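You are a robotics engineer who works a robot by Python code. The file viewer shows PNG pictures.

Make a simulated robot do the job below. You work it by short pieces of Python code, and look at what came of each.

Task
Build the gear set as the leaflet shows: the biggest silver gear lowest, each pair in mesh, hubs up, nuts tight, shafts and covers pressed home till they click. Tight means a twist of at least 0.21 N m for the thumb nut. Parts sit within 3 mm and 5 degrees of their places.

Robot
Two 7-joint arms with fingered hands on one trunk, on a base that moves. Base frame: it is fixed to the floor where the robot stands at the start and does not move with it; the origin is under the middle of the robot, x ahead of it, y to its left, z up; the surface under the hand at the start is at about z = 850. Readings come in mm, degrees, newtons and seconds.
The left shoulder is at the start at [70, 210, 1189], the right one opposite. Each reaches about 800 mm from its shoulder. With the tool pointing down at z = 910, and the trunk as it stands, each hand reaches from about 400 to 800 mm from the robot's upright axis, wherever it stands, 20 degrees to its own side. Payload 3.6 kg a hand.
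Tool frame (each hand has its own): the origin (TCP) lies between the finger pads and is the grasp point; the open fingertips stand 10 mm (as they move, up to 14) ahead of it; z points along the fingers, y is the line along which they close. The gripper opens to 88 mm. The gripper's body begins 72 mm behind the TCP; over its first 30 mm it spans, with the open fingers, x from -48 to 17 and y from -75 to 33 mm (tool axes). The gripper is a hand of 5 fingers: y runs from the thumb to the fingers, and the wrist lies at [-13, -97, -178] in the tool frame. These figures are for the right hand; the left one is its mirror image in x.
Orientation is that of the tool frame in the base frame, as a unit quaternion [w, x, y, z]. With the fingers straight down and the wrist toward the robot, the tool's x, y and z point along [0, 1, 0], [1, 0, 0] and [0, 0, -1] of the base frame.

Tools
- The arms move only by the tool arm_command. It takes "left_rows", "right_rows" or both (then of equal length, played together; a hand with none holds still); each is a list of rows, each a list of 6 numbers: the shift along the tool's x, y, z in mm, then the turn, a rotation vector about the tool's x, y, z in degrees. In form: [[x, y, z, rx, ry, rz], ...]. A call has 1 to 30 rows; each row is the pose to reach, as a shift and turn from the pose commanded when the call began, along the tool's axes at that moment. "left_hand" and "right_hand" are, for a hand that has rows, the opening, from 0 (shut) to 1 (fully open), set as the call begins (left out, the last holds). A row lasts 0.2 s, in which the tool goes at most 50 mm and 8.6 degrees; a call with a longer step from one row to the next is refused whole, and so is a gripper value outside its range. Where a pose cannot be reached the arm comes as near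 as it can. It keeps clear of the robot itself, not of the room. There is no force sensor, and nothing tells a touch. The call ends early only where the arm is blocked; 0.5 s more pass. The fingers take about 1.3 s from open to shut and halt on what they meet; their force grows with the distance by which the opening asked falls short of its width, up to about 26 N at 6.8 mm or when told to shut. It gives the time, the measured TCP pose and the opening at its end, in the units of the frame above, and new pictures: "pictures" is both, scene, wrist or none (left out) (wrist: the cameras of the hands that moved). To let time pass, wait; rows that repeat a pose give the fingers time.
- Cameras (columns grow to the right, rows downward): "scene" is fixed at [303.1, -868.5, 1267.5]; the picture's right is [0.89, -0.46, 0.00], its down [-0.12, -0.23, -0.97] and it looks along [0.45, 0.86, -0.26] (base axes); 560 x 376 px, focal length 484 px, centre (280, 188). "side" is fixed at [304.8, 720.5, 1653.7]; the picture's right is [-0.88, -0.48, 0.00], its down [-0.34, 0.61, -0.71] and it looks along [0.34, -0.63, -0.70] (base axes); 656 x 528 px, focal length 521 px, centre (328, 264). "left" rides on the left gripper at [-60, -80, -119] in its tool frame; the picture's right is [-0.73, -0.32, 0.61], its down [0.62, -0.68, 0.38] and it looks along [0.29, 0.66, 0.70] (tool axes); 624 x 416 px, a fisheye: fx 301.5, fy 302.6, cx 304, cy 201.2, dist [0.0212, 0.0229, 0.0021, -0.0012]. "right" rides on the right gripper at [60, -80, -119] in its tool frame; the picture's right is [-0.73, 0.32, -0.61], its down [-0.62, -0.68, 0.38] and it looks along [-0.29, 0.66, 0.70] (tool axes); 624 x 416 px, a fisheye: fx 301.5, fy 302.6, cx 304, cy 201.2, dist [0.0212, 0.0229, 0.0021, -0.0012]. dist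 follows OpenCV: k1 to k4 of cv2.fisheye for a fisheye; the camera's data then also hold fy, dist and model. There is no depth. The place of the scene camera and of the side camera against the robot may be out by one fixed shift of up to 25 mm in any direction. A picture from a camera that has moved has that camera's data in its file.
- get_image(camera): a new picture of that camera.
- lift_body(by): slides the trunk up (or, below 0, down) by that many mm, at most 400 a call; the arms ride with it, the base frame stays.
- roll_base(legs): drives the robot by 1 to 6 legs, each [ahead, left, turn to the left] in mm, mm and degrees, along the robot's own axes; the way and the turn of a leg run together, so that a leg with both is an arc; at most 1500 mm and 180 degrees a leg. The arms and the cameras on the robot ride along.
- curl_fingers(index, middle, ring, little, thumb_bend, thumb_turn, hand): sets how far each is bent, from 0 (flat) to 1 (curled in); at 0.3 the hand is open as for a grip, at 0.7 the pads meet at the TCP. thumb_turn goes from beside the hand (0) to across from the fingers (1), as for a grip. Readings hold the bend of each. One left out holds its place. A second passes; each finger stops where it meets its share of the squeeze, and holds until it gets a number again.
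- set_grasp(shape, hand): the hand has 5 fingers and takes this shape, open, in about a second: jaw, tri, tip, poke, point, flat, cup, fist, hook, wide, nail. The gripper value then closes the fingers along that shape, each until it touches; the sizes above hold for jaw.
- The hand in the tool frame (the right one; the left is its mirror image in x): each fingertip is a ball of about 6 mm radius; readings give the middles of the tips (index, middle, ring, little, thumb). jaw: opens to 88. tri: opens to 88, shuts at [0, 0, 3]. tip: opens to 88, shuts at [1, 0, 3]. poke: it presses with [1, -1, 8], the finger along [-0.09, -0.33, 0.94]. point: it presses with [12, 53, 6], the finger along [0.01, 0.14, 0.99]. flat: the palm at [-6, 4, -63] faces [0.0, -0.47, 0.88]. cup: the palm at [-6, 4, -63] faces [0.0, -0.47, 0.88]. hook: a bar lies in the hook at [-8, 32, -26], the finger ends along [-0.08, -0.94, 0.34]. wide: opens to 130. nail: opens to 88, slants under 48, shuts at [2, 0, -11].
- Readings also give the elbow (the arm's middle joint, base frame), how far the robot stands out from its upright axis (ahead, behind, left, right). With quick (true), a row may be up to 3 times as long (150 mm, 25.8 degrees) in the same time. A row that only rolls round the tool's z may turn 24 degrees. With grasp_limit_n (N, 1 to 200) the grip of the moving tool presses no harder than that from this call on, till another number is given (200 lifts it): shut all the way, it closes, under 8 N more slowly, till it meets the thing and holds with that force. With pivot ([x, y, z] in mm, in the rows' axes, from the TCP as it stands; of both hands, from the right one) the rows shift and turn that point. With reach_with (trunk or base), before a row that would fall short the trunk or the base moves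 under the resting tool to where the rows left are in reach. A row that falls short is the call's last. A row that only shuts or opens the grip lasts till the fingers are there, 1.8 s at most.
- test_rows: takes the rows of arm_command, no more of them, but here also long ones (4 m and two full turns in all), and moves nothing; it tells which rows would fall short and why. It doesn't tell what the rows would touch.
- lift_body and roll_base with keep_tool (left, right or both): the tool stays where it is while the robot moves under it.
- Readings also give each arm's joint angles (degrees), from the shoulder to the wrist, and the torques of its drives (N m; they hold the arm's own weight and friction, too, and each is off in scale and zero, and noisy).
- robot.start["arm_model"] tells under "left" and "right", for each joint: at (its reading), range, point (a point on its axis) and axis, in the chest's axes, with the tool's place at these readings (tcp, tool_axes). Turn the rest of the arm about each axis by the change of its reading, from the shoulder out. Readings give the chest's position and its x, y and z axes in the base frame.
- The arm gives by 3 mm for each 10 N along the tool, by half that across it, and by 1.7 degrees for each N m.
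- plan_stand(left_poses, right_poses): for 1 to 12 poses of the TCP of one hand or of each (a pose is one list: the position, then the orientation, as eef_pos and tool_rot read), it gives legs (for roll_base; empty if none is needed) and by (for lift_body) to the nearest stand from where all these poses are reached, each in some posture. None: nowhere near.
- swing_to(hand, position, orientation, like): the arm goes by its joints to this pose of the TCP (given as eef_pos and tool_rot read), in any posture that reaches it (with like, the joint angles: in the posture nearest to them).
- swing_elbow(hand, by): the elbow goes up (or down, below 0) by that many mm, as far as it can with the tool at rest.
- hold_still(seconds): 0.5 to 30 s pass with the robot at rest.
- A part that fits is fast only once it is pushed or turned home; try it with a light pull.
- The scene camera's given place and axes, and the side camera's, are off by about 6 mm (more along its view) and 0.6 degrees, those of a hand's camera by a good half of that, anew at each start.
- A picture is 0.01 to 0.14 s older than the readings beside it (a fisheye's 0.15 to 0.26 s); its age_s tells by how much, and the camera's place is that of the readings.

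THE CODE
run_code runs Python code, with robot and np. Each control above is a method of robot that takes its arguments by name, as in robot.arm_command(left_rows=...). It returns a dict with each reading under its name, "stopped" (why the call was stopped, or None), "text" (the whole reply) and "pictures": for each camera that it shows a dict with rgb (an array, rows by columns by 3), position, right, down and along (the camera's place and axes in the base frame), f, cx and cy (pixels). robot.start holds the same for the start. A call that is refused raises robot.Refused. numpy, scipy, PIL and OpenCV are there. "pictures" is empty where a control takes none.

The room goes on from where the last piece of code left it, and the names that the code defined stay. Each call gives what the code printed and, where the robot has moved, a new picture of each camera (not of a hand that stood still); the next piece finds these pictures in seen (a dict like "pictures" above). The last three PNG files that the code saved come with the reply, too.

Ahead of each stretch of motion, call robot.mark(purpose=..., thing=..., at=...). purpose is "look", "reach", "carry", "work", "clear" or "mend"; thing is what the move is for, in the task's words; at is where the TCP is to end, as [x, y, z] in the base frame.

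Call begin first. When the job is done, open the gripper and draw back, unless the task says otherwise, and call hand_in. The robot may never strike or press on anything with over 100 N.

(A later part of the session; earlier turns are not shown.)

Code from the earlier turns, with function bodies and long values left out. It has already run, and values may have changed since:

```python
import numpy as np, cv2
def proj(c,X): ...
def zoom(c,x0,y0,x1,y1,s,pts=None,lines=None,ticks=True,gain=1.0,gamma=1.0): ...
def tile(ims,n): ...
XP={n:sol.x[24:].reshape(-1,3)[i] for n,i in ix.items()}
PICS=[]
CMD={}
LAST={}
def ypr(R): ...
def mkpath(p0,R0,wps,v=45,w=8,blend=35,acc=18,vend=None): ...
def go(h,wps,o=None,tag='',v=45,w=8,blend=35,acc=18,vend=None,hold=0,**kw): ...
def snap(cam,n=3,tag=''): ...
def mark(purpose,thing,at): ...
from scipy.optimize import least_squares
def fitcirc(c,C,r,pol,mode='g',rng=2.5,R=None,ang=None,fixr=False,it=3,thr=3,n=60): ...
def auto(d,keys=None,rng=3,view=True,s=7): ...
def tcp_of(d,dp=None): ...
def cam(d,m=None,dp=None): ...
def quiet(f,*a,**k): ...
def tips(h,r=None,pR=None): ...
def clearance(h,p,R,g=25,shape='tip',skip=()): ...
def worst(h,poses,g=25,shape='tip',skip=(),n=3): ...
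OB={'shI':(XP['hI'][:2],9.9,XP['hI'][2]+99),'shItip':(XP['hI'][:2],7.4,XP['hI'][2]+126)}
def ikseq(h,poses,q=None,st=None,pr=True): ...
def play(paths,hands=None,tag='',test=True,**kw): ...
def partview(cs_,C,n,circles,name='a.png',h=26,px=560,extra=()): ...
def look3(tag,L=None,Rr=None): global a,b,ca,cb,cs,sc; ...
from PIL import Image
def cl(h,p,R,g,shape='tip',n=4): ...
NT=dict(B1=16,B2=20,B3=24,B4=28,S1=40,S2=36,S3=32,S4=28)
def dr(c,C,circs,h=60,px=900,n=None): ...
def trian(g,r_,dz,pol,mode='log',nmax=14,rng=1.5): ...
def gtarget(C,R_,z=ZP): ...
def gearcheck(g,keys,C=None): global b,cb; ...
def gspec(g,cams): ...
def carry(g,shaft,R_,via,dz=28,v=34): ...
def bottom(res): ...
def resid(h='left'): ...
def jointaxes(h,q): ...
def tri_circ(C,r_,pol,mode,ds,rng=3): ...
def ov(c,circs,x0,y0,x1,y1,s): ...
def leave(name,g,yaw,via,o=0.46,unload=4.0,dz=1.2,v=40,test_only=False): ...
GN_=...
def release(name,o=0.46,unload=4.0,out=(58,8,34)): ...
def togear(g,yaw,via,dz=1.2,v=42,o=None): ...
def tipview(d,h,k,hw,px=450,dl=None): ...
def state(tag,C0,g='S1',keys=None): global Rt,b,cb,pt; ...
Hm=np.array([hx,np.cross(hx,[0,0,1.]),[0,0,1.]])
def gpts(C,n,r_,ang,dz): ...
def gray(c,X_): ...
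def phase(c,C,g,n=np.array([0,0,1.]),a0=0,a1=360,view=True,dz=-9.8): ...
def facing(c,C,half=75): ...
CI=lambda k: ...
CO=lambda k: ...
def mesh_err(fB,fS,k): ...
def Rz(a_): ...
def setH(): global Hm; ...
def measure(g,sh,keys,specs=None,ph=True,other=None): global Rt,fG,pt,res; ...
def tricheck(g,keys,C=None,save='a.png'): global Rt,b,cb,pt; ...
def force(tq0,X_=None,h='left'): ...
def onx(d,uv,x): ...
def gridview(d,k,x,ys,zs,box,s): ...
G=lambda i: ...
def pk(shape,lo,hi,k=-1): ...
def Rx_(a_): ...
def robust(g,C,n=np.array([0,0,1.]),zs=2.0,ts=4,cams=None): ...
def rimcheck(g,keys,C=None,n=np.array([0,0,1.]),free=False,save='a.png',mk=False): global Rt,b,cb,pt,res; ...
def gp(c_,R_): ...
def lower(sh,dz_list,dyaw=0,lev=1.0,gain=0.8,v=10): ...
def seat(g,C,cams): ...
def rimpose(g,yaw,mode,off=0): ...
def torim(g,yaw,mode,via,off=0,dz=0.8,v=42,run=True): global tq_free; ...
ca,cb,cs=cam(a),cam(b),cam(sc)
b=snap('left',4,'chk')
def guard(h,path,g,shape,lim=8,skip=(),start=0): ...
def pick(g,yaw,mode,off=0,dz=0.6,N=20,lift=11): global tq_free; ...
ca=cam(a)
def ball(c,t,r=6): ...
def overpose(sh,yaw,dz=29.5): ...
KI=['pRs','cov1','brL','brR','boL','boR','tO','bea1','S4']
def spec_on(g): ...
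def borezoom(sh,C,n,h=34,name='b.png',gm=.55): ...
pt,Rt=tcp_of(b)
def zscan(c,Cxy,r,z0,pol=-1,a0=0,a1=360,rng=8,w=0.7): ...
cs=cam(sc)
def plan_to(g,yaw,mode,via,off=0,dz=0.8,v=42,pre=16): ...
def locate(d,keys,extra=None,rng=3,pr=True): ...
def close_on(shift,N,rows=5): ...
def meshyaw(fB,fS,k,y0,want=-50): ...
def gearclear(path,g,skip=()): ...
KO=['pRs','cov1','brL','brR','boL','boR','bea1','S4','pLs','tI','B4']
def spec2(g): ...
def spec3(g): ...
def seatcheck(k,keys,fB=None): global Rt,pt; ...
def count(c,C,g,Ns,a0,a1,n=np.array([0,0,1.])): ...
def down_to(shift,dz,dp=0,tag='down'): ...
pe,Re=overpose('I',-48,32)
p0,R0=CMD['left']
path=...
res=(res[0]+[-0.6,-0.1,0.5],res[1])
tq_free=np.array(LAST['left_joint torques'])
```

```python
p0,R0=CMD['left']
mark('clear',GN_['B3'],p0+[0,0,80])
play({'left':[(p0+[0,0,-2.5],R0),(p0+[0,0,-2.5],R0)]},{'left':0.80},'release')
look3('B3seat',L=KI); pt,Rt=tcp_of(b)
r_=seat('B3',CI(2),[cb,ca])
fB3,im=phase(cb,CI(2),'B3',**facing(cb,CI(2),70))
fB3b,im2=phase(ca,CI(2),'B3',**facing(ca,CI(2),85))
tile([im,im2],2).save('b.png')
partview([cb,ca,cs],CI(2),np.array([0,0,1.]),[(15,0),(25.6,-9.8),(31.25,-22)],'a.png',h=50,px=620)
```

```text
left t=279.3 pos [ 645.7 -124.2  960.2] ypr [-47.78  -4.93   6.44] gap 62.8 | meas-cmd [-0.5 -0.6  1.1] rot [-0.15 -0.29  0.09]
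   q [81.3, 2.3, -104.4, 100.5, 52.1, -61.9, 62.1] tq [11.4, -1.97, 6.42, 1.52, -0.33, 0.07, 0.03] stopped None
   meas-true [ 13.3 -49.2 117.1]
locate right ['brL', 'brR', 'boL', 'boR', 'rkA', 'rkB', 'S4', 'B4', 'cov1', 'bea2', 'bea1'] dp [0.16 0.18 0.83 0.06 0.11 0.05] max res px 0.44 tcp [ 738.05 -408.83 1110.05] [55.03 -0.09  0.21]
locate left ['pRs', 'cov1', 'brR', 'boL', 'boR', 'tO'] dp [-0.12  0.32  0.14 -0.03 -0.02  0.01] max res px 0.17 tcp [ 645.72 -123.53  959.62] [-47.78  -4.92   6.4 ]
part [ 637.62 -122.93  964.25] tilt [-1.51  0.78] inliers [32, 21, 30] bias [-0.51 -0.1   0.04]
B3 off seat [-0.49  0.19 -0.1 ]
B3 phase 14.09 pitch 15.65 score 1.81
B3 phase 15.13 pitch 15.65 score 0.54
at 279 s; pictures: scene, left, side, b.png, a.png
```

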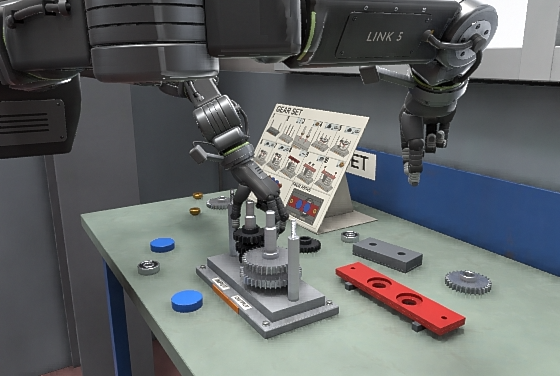

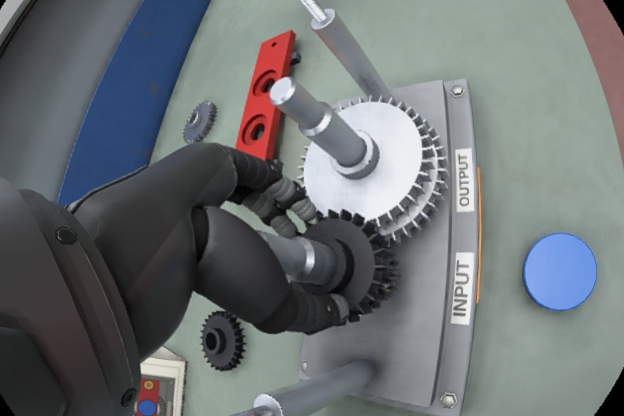

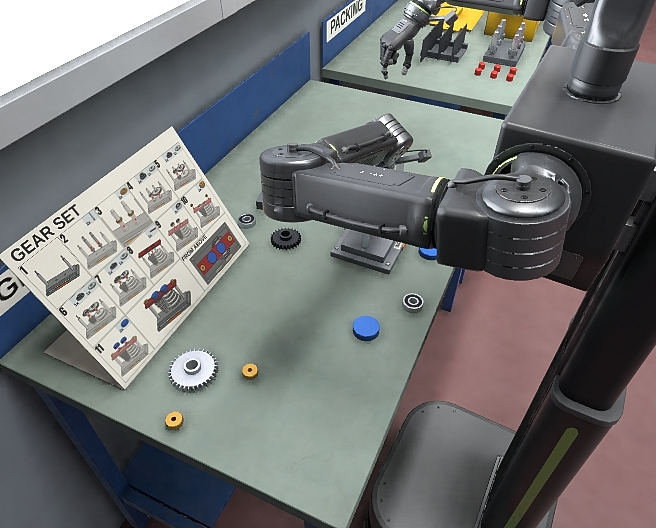

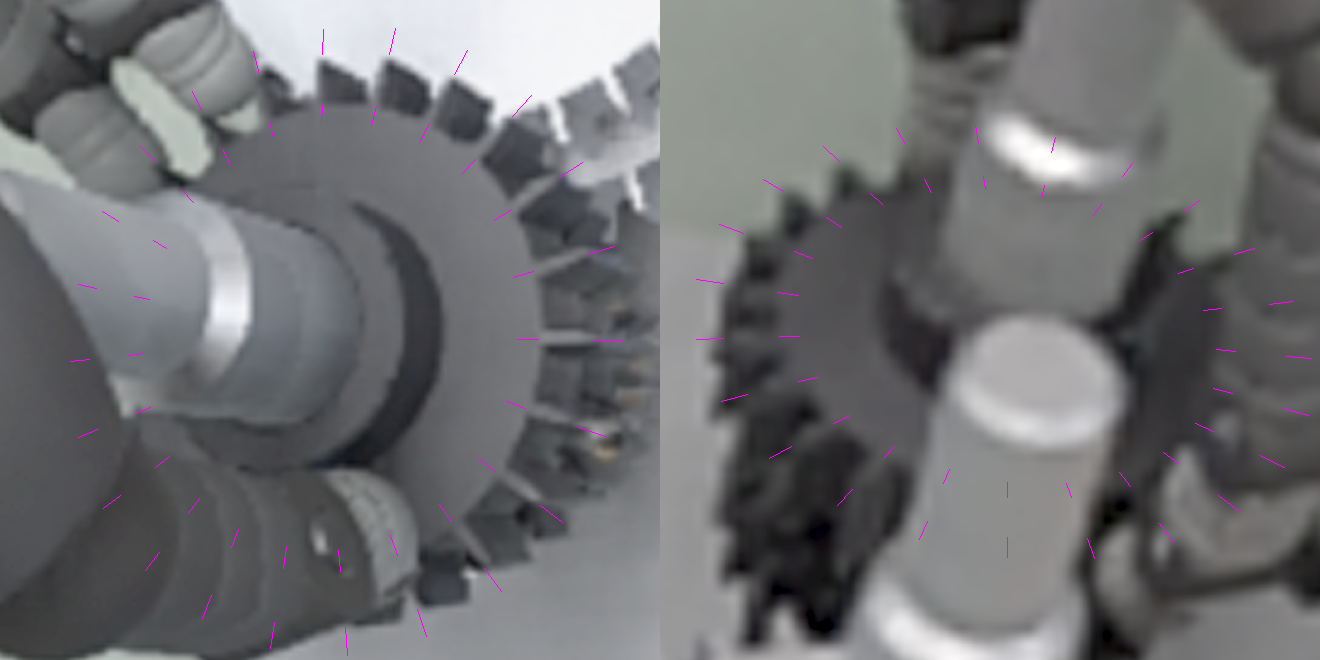

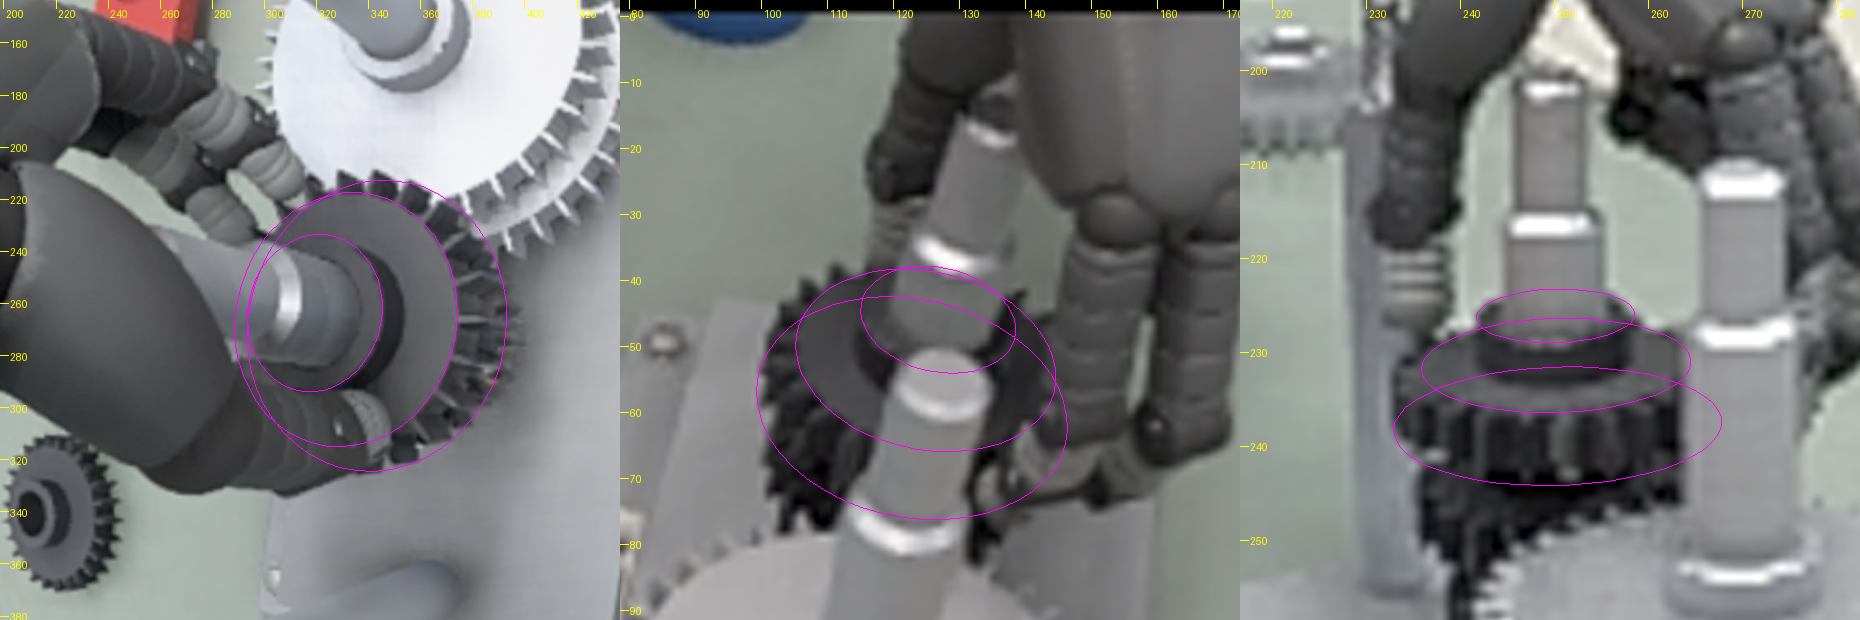

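```python
OB['B3']=(XP['hI'][:2],31.25,884.35+70.3)
p0,R0=CMD['left']; print(pt-p0)
CMD['left']=(p0+0.5*(pt-p0),R0); p0,R0=CMD['left']
print(list(clearance('left',p0,R0,40,'tri').keys()))
for yaw in(-30,-20):
    path,p,Rg,o=plan_to('S3',yaw,'H',lambda Rg:[(p0+[0,0,86],R0),(np.array([660,-10,1048.]),R0),(np.array([735,250,975.]),Rg)],v=46)
    print(yaw,len(path),p.round(1),o,ypr(Rg),worst('left',path[:3],44,'tri',n=3),worst('left',path[3:],46,'tri',n=5))
    ikseq('left',path[3::3]+[(p,Rg)]);
    print(tips('left',pR=(p,Rg)).round())
```

```text
[-0.47242165  0.02759323  0.51917851]
['postL', 'studL', 'postR', 'studR', 'shI', 'shItip', 'shO', 'shOtip', 'B1', 'S1', 'B2', 'S2', 'B3', 'plate', 'foot', 'table']
-30 19 [777.3 363.1 868.5] 0.8693181818181818 [-30.          -8.73593364   5.03063533] [('B3', np.float64(11.8), 0, [-7.0, 44.0, 3.0]), ('shItip', np.float64(12.5), 0, [-0.0, -39.0, -57.0]), ('shI', np.float64(16.6), 0, [21.0, 4.0, -29.0])] [('table', np.float64(14.9), 15, [-7.0, 46.0, 3.0]), ('studL', np.float64(27.9), 1, [-0.0, -46.0, 3.0]), ('shItip', np.float64(34.0), 1, [-7.0, 46.0, 3.0]), ('shOtip', np.float64(38.4), 0, [-7.0, 46.0, 3.0]), ('shI', np.float64(50.9), 0, [-7.0, 46.0, 3.0])]
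    [ 647. -116. 1038.] [ 89.   5. -97. 105.  62. -67.  59.] err 0.0 margin 14.0 elbow [ 631.  232. 1265.] wrist [ 608.  -57. 1228.]
    [ 664.    4. 1043.] [ 91.  27. -99. 120.  64. -64.  52.] err 0.0 margin 17.0 elbow [ 609.  352. 1274.] wrist [ 625.   63. 1234.]
    [ 699.  126. 1010.] [  88.   48. -103.  121.   63.  -57.   43.] err 0.0 margin 23.0 elbow [ 550.  444. 1262.] wrist [ 654.  177. 1201.]
    [735. 248. 975.] [  86.   62. -105.  112.   68.  -49.   29.] err 0.0 margin 32.0 elbow [ 493.  493. 1255.] wrist [ 686.  291. 1167.]
    [773. 352. 928.] [  79.   64. -104.   92.   85.  -40.   -1.] err 0.0 margin 41.0 elbow [ 478.  500. 1238.] wrist [ 724.  395. 1120.]
    [777. 363. 885.] [  74.   61. -105.   85.   87.  -34.   -6.] err 0.0 margin 42.0 elbow [ 488.  491. 1220.] wrist [ 728.  406. 1077.]
    [777. 363. 869.] [  72.   60. -105.   82.   88.  -32.   -7.] err 0.0 margin 42.0 elbow [ 491.  487. 1213.] wrist [ 728.  406. 1061.]
[[807. 337. 858.]
 [812. 352. 858.]
 [791. 379. 921.]
 [796. 388. 925.]
 [746. 381. 871.]]
-20 19 [777.8 364.1 868.5] 0.8693181818181818 [-20.          -9.48563096   3.43880178] [('B3', np.float64(11.8), 0, [-7.0, 44.0, 3.0]), ('shItip', np.float64(12.5), 0, [-0.0, -39.0, -57.0]), ('shI', np.float64(16.6), 0, [21.0, 4.0, -29.0])] [('table', np.float64(14.9), 15, [-7.0, 46.0, 3.0]), ('studL', np.float64(27.9), 1, [-0.0, -46.0, 3.0]), ('shItip', np.float64(34.0), 1, [-7.0, 46.0, 3.0]), ('shOtip', np.float64(38.4), 0, [-7.0, 46.0, 3.0]), ('shI', np.float64(50.9), 0, [-7.0, 46.0, 3.0])]
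    [ 647. -116. 1038.] [ 89.   5. -97. 105.  62. -67.  59.] err 0.0 margin 14.0 elbow [ 631.  232. 1265.] wrist [ 608.  -57. 1228.]
    [ 665.    5. 1043.] [ 91.  27. -99. 120.  63. -64.  53.] err 0.0 margin 17.0 elbow [ 609.  352. 1274.] wrist [ 624.   63. 1234.]
    [ 699.  127. 1010.] [  88.   47. -103.  122.   60.  -60.   50.] err 0.0 margin 21.0 elbow [ 552.  443. 1261.] wrist [ 650.  174. 1201.]
    [735. 248. 974.] [  85.   61. -105.  114.   61.  -52.   43.] err 0.0 margin 29.0 elbow [ 494.  492. 1253.] wrist [ 679.  282. 1166.]
    [774. 353. 928.] [  80.   65. -106.   94.   75.  -40.   17.] err 0.0 margin 41.0 elbow [ 477.  501. 1241.] wrist [ 718.  387. 1120.]
    [778. 364. 885.] [  75.   61. -107.   87.   77.  -34.   13.] err 0.0 margin 40.0 elbow [ 487.  492. 1224.] wrist [ 722.  398. 1077.]
    [778. 364. 869.] [  74.   60. -107.   85.   77.  -32.   13.] err 0.0 margin 40.0 elbow [ 491.  488. 1216.] wrist [ 722.  398. 1061.]
[[811. 344. 858.]
 [814. 359. 858.]
 [789. 382. 921.]
 [792. 392. 925.]
 [743. 376. 871.]]
at 279 s; pictures: none, as the robot has not moved
```

```python
path,p,Rg,o=plan_to('S3',-30,'H',lambda Rg:[(p0+[0,0,86],R0),(np.array([660,-10,1048.]),R0),(np.array([735,250,975.]),Rg)],v=46)
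o+=0.02
guard('left',path,38,'tri',6); guard('left',path,o*44+6,'tri',12,start=3)
mark('reach',GN_['S3'],p)
play({'left':path},{'left':o},'to S3'); tq_free=np.array(LAST['left_joint torques'])
KS3=['cov2','nut1','nut2']
im=rimcheck('S3',KS3)
```

```text
clear [('B3', np.float64(6.4), 0, [-7.0, 38.0, 3.0]), ('shItip', np.float64(10.7), 0, [-0.0, -39.0, -53.0]), ('table', np.float64(16.3), 18, [-7.0, 38.0, 3.0]), ('shI', np.float64(16.6), 0, [21.0, 4.0, -29.0])]
clear [('table', np.float64(15.0), 15, [-7.0, 45.0, 3.0]), ('studL', np.float64(27.5), 1, [-0.0, -45.0, 3.0]), ('shItip', np.float64(33.6), 1, [-7.0, 45.0, 3.0]), ('shOtip', np.float64(38.6), 0, [-7.0, 45.0, 3.0])]
left t=284.6 pos [778.7 363.  884.4] ypr [-30.12  -8.62   5.08] gap 79.3 | meas-cmd [ 1.4 -0.1 -0.1] rot [ 0.03 -0.11 -0.13]
   q [74.7, 61.5, -105.7, 85.6, 86.6, -33.4, -4.9] tq [10.85, 1.86, 5.86, 1.04, -0.07, 0.17, 0.05] stopped None
   meas-true [ 12.1 -50.2  99.1]
locate left ['nut1'] dp [-0.05  0.52 -0.03  0.01 -0.   -0.03] max res px 0.06 tcp [778.86 362.98 884.13] [-30.09  -8.56   5.07]
part [771.84 366.4  872.49] tilt [-0.6  0.4] inliers [69, 31, 47] bias [-0.1   0.41  0.08]
in tool [-0.58 -5.66 12.81] n [ 0.  -0.7] | tips (r,x,h over bottom) [(52.6, -6.5, 19.7), (52.4, 7.5, 21.1), (23.9, 21.5, 78.6), (32.8, 31.4, 83.9), (38.1, -0.2, 37.1)] gap 79.3 vis-cmd [ 1.5 -0.1 -0.4]
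at 285 s; pictures: scene, left, side, a.png
```

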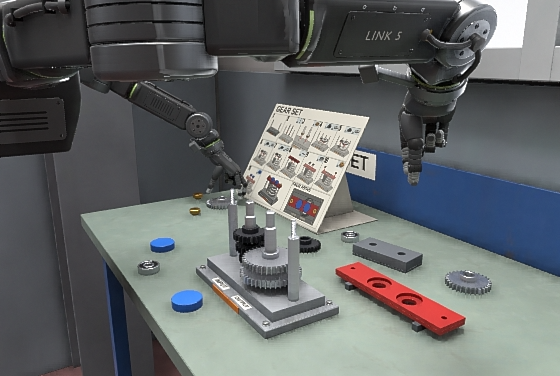

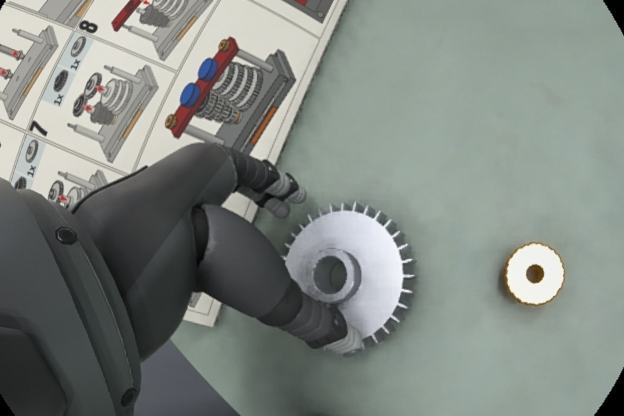

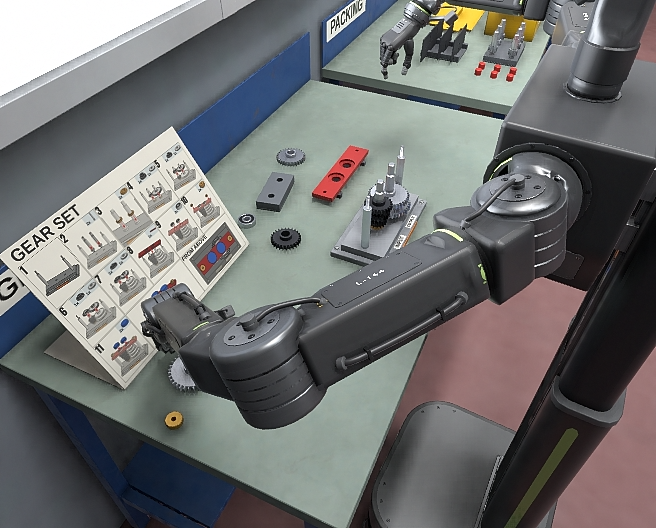

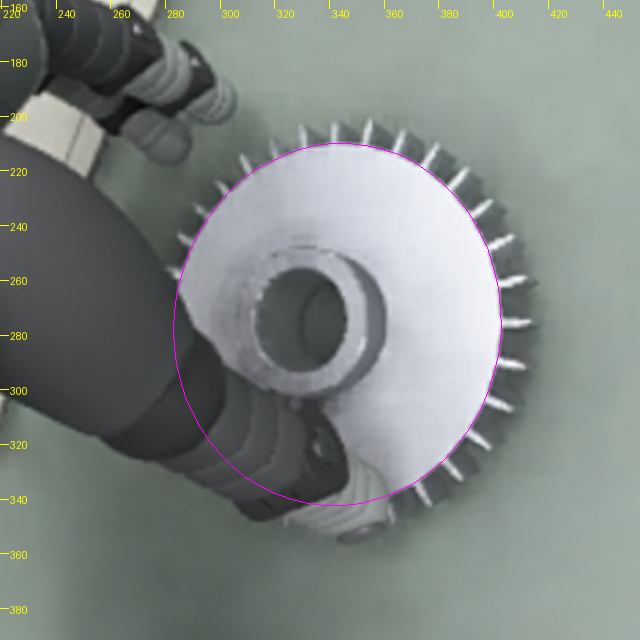

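```python
XP['S3']=np.r_[res[0][:2],872.4]
def gapyaw(g):
    f_,_=phase(cb,res[0],g,res[1],**facing(cb,res[0],80),view=False); P_=360/NT[g]
    y=np.degrees(np.arctan2(Hm[1][1],Hm[1][0])); d=((f_+P_/2-y)+P_/2)%P_-P_/2
    print('hand dir',round(y,1),'turn',round(d,1)); return d
def down_to(shift,dz,dp=0,dyaw=0,C=None,tag='down'):
    p0,R0=CMD['left']; s=shift[0]*Hm[0]+shift[1]*Hm[1]; R1=Rz(dyaw)@R0@Rx_(dp); P1=p0+s
    if C is not None:
        c_=np.r_[C[:2],0]+np.r_[(p0-pt)[:2],0]; P1=c_+Rz(dyaw)@(P1-c_)
    go('left',[(P1+[0,0,-dz*0.45],R1),(P1+[0,0,-dz],R1)],None,tag,v=10,acc=5,blend=3)
    print('resid',resid().round(1),'force',force(tq_free))
dy=gapyaw('S3')
down_to((-0.5,-0.6),15.4,0,dy,res[0])
im=rimcheck('S3',KS3); gapyaw('S3')
```

```text
S3 phase 9.27 pitch 10.91 score 2.3
hand dir -30.0 turn 1.1
left t=285.6 pos [778.  362.7 868.4] ypr [-29.08  -8.66   5.  ] gap 79.3 | meas-cmd [ 1.4 -0.4 -0.7] rot [ 0.1  -0.15 -0.2 ]
   q [74.3, 60.0, -108.1, 83.8, 86.4, -30.7, -3.6] tq [10.94, 1.18, 5.46, 0.51, 0.01, 0.32, 0.07] stopped None
   meas-true [ 12.7 -51.2  98.4]
resid [ 1.4 -0.4 -0.7] force [-1.2  0.6  1.5]
locate left ['nut1'] dp [-0.27 -0.4   0.07 -0.    0.    0.02] max res px 0.05 tcp [777.24 362.31 868.43] [-29.02  -8.69   4.99]
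part [771.56 366.44 870.1 ] tilt [-1.01  0.42] inliers [62, 41, 40] bias [-0.28  0.42 -0.01]
in tool [ 0.85 -7.15 -0.43] n [-0.1 -1.1] | tips (r,x,h over bottom) [(52.0, -7.9, 6.0), (51.4, 6.1, 7.4), (22.3, 20.0, 65.2), (31.2, 29.9, 70.4), (39.0, -1.6, 24.2)] gap 79.3 vis-cmd [ 0.6 -0.8 -0.7]
S3 phase 9.45 pitch 10.91 score 2.16
hand dir -28.9 turn 0.2
at 286 s; pictures: scene, left, side, a.png
```

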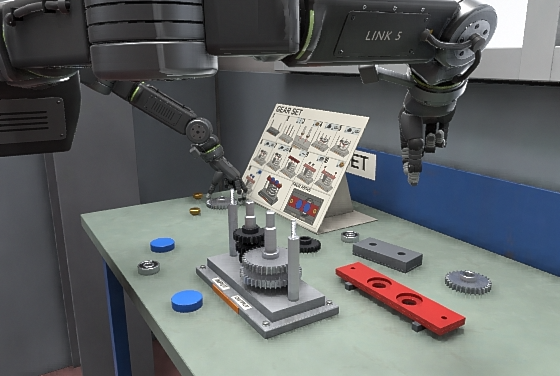

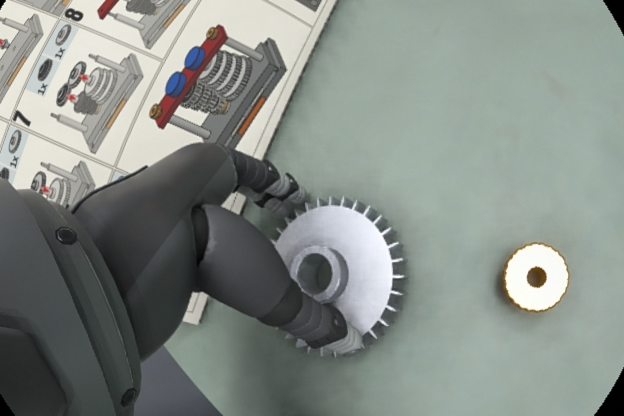

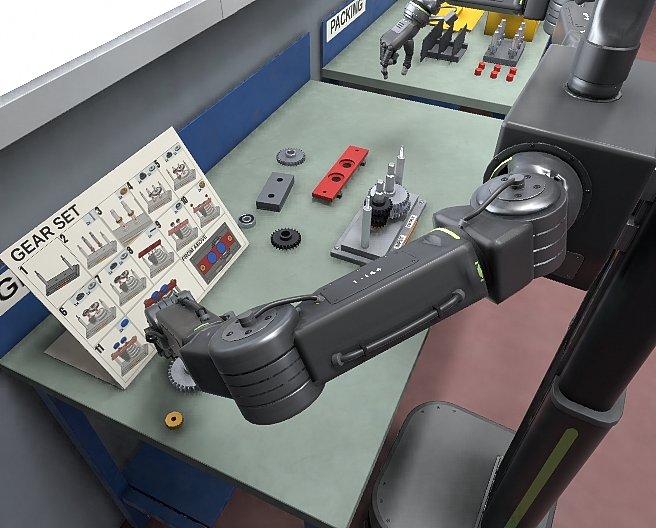

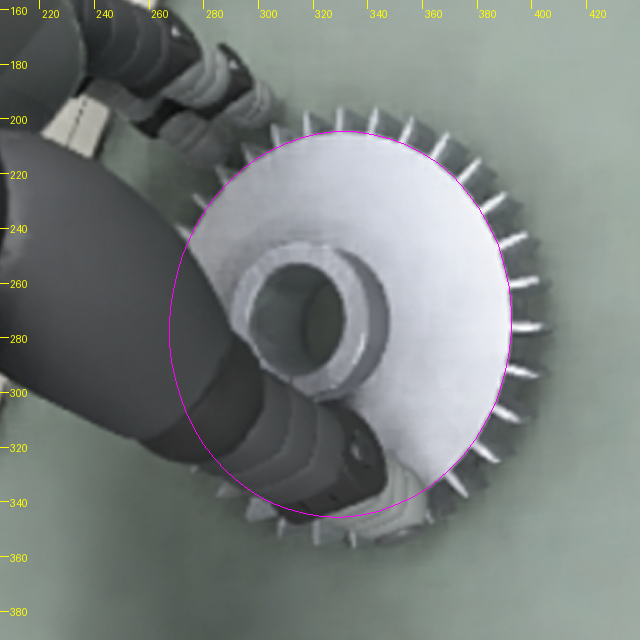

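```python
close_on((0.2,0,-0.3),24,rows=7)
g0=LAST['left_finger_gap']; T_=np.array(LAST['left_fingertips'])
if T_[0,1]-T_[4,1]<67:
    p0,R0=CMD['left']
    mark('carry',GN_['S3'],XP['tO']+[5,-5,27])
    go('left',[(p0+[0,0,14],R0)],None,'lift',v=7,acc=3)
    print(LAST['left_fingertips'])
    im=rimcheck('S3',KS3,XP['S3']+[0,0,13],free=True)
    fS,im2=phase(cb,res[0],'S3',res[1],**facing(cb,res[0],85))
```

```text
left t=288.9 pos [776.9 362.9 868. ] ypr [-28.82  -8.51   4.94] gap 46.1 | meas-cmd [ 0.2 -0.3 -0.8] rot [ 0.08 -0.32  0.05]
   q [74.1, 60.0, -108.2, 83.8, 86.4, -30.2, -3.6] tq [10.92, 1.06, 6.24, 0.9, 0.04, 0.34, 0.03] stopped None
   meas-true [ 11.5 -51.2  98.3]
46.1 [[-7.7, 35.9, 4.1], [8.1, 37.1, 2.9], [21.1, -4.6, -54.1], [31.1, -5.6, -59.5], [0.6, -25.7, 2.3]] force [-0.9  0.9  0.6]
left t=290.5 pos [778.  361.9 882.3] ypr [-29.09  -8.6    4.9 ] gap 46.1 | meas-cmd [ 1.3 -1.3 -0.5] rot [ 0.   -0.21 -0.2 ]
   q [75.7, 61.2, -107.6, 85.8, 85.8, -32.4, -2.8] tq [12.92, 1.16, 7.34, 0.8, -0.02, 0.46, 0.1] stopped None
   meas-true [ 12.  -51.5  98.7]
[[-7.7, 35.9, 4.1], [8.1, 37.1, 2.9], [21.0, -4.1, -54.6], [30.3, -5.7, -60.0], [0.6, -25.7, 2.3]]
locate left ['nut1'] dp [-0.06  1.02 -0.04  0.01 -0.   -0.04] max res px 0.08 tcp [777.95 363.17 882.38] [-29.07  -8.63   4.94]
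part [772.47 366.42 887.07] tilt [0.79 0.65] inliers [25, 22, 51] bias [ 0.    0.75 -0.01]
in tool [ 0.19 -7.08 -3.52] n [0.9 0.4] | tips (r,x,h over bottom) [(41.8, -8.0, 5.2), (43.1, 7.8, 6.5), (23.8, 20.7, 70.3), (32.0, 29.9, 76.0), (19.3, 0.5, 17.4)] gap 46.1 vis-cmd [ 1.2 -0.1 -0.5]
S3 phase 8.18 pitch 10.91 score 2.06
at 290 s; pictures: scene, left, side, a.png
```

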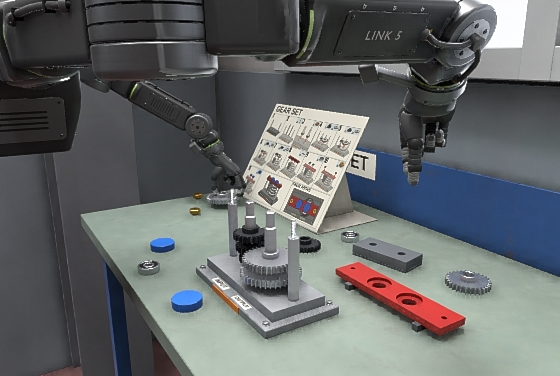

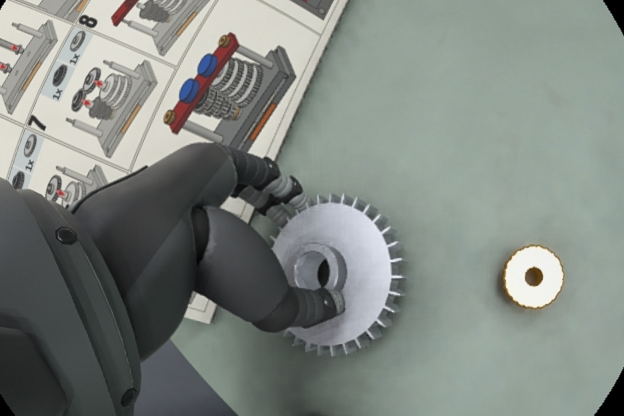

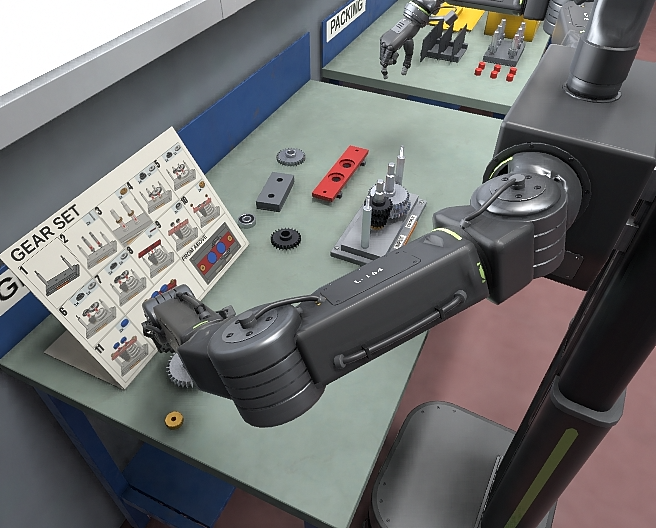

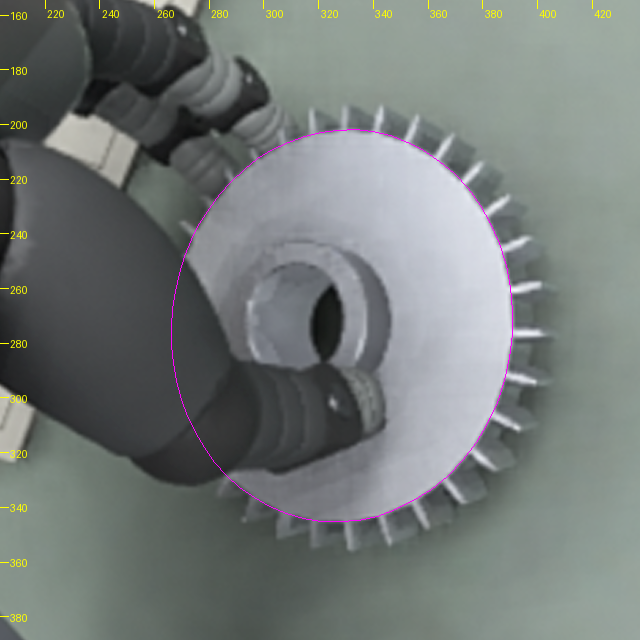

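```python
GT=Rt.T@(res[0]-pt); GN=Rt.T@res[1]
yS=meshyaw(fB3,fS,3,ypr(Rt)[0],-50)
pe,Re=overpose('O',yS,32); print(pe,ypr(Re))
p0,R0=CMD['left']; Rm=Rz(-8)@R0
path=mkpath(p0,R0,[(p0+[-8,-12,35],R0),(np.array([725,170,1000.]),Re),(np.array([690,20,1054.]),Re),(pe+[3,25,14],Re),(pe,Re)],v=36,acc=5,blend=40)
print(len(path),gearclear(path,'S3'))
guard('left',path,35,'tri',12); assert gearclear(path,'S3')[0][1]>9
ikseq('left',path[::4]+[path[-1]]);
XP['S3_0']=XP.pop('S3')
mark('carry',GN_['S3'],pe)
play({'left':path},None,'carry S3')
print(LAST['left_fingertips'])
measure('S3','O',KO,specs=spec2('S3'),ph=False)
fG,im=phase(cb,res[0],'S3',res[1],**facing(cb,res[0],85)); fB3c,im2=phase(cb,CI(2),'B3',a0=100,a1=230); tile([im,im2],2).save('b.png')
print(mesh_err(fB3,fG,3),mesh_err(fB3c,fG,3))
```

```text
yaw -51.6 check -0.0
[ 646.54866199 -198.08341299 1038.90586648] [-51.63208739  -5.07265628   8.18953189]
24 [('shOtip', 10.6), ('shItip', 18.5), ('studL', 18.6), ('studR', 22.4)]
clear [('table', np.float64(19.7), 0, [-7.0, 35.0, 3.0]), ('studR', np.float64(28.9), 23, [-7.0, 39.0, -2.0]), ('shOtip', np.float64(29.4), 21, [-7.0, 35.0, 3.0]), ('studL', np.float64(36.0), 17, [-0.0, -35.0, 3.0])]
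    [776. 362. 887.] [  76.   61. -108.   86.   86.  -33.   -2.] err 0.0 margin 39.0 elbow [ 489.  493. 1227.] wrist [ 726.  404. 1079.]
    [761. 319. 932.] [  81.   64. -107.   98.   79.  -40.    5.] err 0.0 margin 40.0 elbow [ 483.  500. 1244.] wrist [ 713.  364. 1124.]
    [732. 199. 987.] [  87.   56. -105.  112.   75.  -48.   12.] err 0.0 margin 32.0 elbow [ 521.  475. 1259.] wrist [ 695.  254. 1178.]
    [ 702.   70. 1036.] [  91.   38. -101.  117.   71.  -57.   33.] err 0.0 margin 24.0 elbow [ 585.  403. 1277.] wrist [ 668.  127. 1228.]
    [ 672.  -66. 1054.] [ 92.  14. -98. 108.  69. -64.  48.] err 0.0 margin 17.0 elbow [ 630.  281. 1283.] wrist [ 638.   -9. 1245.]
    [ 650. -172. 1051.] [ 91.  -6. -97.  92.  69. -66.  52.] err 0.0 margin 15.0 elbow [ 627.  176. 1278.] wrist [ 616. -115. 1243.]
    [ 647. -198. 1039.] [ 89. -11. -98.  86.  68. -65.  51.] err 0.0 margin 12.0 elbow [ 620.  149. 1269.] wrist [ 613. -141. 1231.]
left t=296.6 pos [ 646.5 -198.  1036.7] ypr [-51.61  -4.73   8.05] gap 0.0 | meas-cmd [-0.   0.1 -2.2] rot [-0.14 -0.35 -0.01]
   q [87.7, -10.4, -95.6, 87.4, 65.6, -67.2, 51.5] tq [12.17, -0.64, 6.44, 1.08, -0.33, 0.08, 0.08] stopped None
   meas-true [ 11.1 -44.9 117.7]
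[[-8.3, 2.9, 1.8], [6.8, 1.4, 2.3], [21.1, -3.9, -55.5], [31.4, -4.9, -59.1], [-0.7, 3.5, 0.7]]
locate right ['brL', 'brR', 'boL', 'boR', 'rkA', 'rkB', 'S4', 'B4', 'cov1', 'bea2', 'bea1'] dp [ 0.09 -0.01  0.63  0.06  0.1   0.01] max res px 0.41 tcp [ 738.09 -408.7  1110.36] [55.03 -0.12  0.15]
locate left ['pRs', 'cov1', 'brR', 'boR', 'tI', 'B4'] dp [-0.03 -0.38  0.13  0.06  0.04 -0.02] max res px 0.18 tcp [ 646.12 -198.74 1037.59] [-51.61  -4.81   8.19]
part [ 641.93 -192.12 1042.45] tilt [-2.03  2.42] inliers [8, 4, 9, 9] bias [ 0.43 -0.36  0.12  0.01]
top [-0.74  0.87 30.9 ] bottom [-0.04  0.03 10.93] tilt [-2.03  2.42] in tool [ 0.9  -8.49 -3.5 ] gap 0.0 resid [-0.   0.1 -2.2]
S3 phase 5.45 pitch 10.91 score 0.03
B3 phase 13.83 pitch 15.65 score 1.38
-0.18190022911089887 -0.19856689577756548
at 297 s; pictures: scene, left, side, a.png, b.png
```

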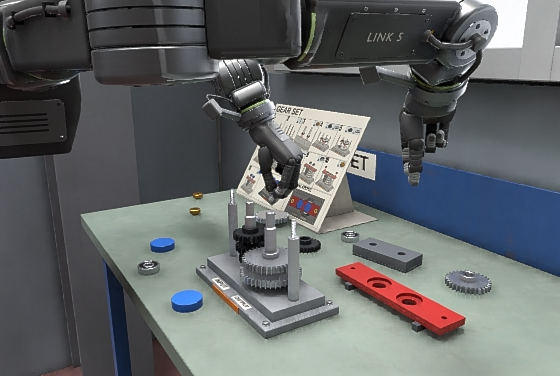

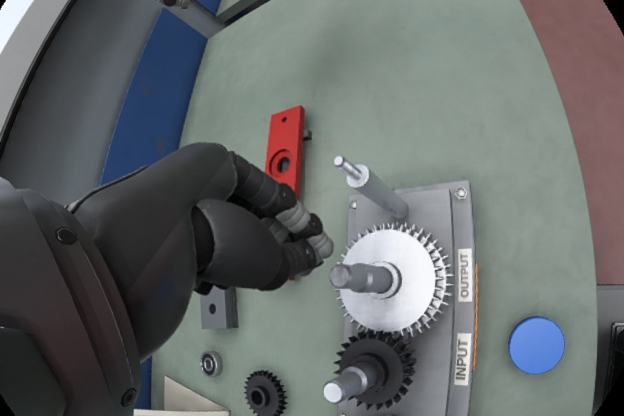

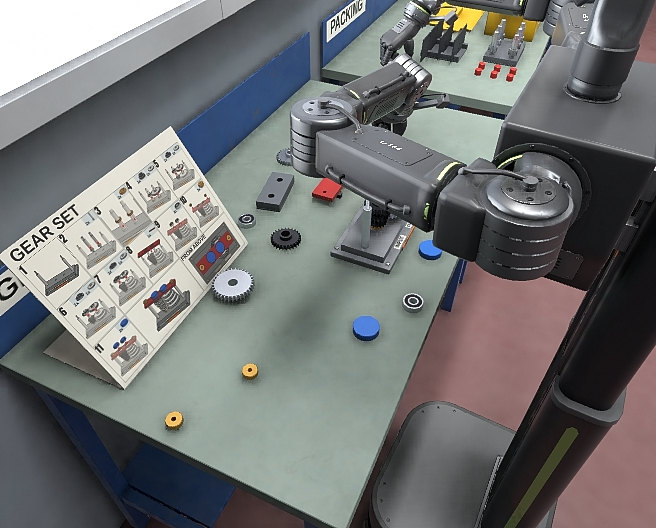

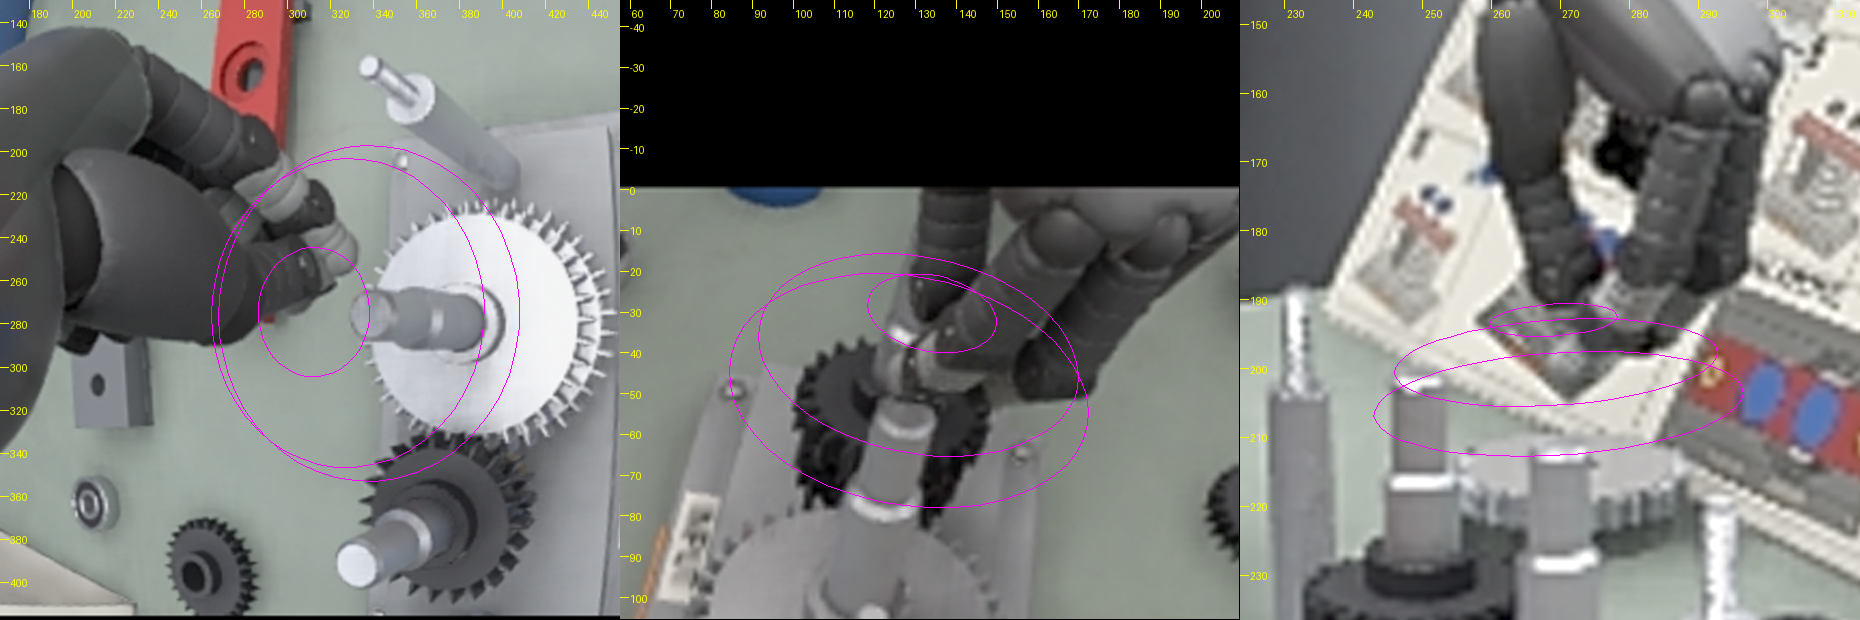

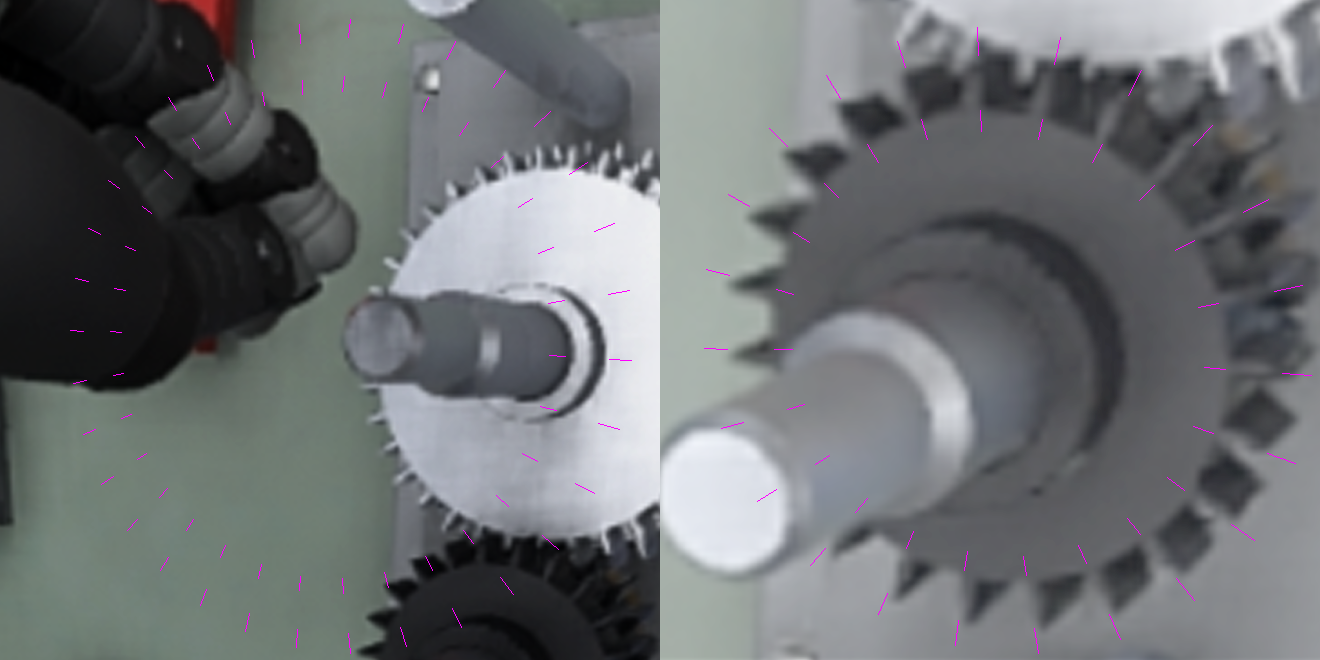

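```python
sd=snap('side',6,'drop'); cd=cam(sd); sc=snap('scene',6,'drop'); cs=cam(sc)
i1=zoom(cd,185,240,285,330,9,gamma=.9)
i2=zoom(cs,240,200,310,240,13,gamma=.8)
tile([i1,i2],2).save('a.png')
def hit(c,uv,z):
    s=least_squares(lambda x:proj(c,np.array([x[0],x[1],z]))-np.array(uv),[800,150.]); return np.r_[s.x,z]
C0=hit(cd,(233,283),872.4); print(C0)
f=fitcirc(cd,C0,38.1,-1,'log',6); print(f['C'],f['r'],f['share'])
f=fitcirc(cd,f['C'],38.1,-1,'log',3); print(f['C'],f['r'],f['share'])
f2=fitcirc(cd,f['C'],10.35,1,'log',3); print(f2['C'],f2['r'],f2['share'])
old=[d for d in PICS if d.get('cam')=='side'][-2]
A_=np.array(old['rgb'],float); B_=np.array(sd['rgb'],float)
Image.fromarray(np.clip(128+2*(B_-A_),0,255).astype('uint8')).resize((1312,1056)).save('b.png')
print([k for k in ['nut1','nut2','B4','bea2','cov2'] ], quiet(auto,sd,['nut1','nut2','B4','bea2','cov2','bea1'],4)[0])
print({k:proj(cd,XP[k]).round(1) for k in ['nut1','nut2','B4','bea2','cov2','bea1']})
```

```text
[826.08247857 167.48140542 872.4       ]
[828.67456276 166.00615321 872.4       ] 38.37657935679835 0.85
[828.70021017 165.97367565 872.4       ] 38.38159873788826 0.8666666666666667
[829.04197543 165.71277835 872.4       ] 9.88970402690465 1.0
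['nut1', 'nut2', 'B4', 'bea2', 'cov2'] {'nut1': array([249.41617171, 369.47892389]), 'nut2': array([173.1209091 , 418.46149377]), 'B4': array([284.99739242, 233.11105876]), 'bea2': array([246.26453601, 218.30082412]), 'cov2': array([365.74627128, 325.8681818 ]), 'bea1': array([412.75369573, 300.42750556])}
{'nut1': array([249.3, 369.5]), 'nut2': array([173.1, 418.5]), 'B4': array([285. , 233.1]), 'bea2': array([246.4, 218.3]), 'cov2': array([365.8, 325.6]), 'bea1': array([412.6, 300.4])}
at 297 s; pictures: a.png, b.png
```

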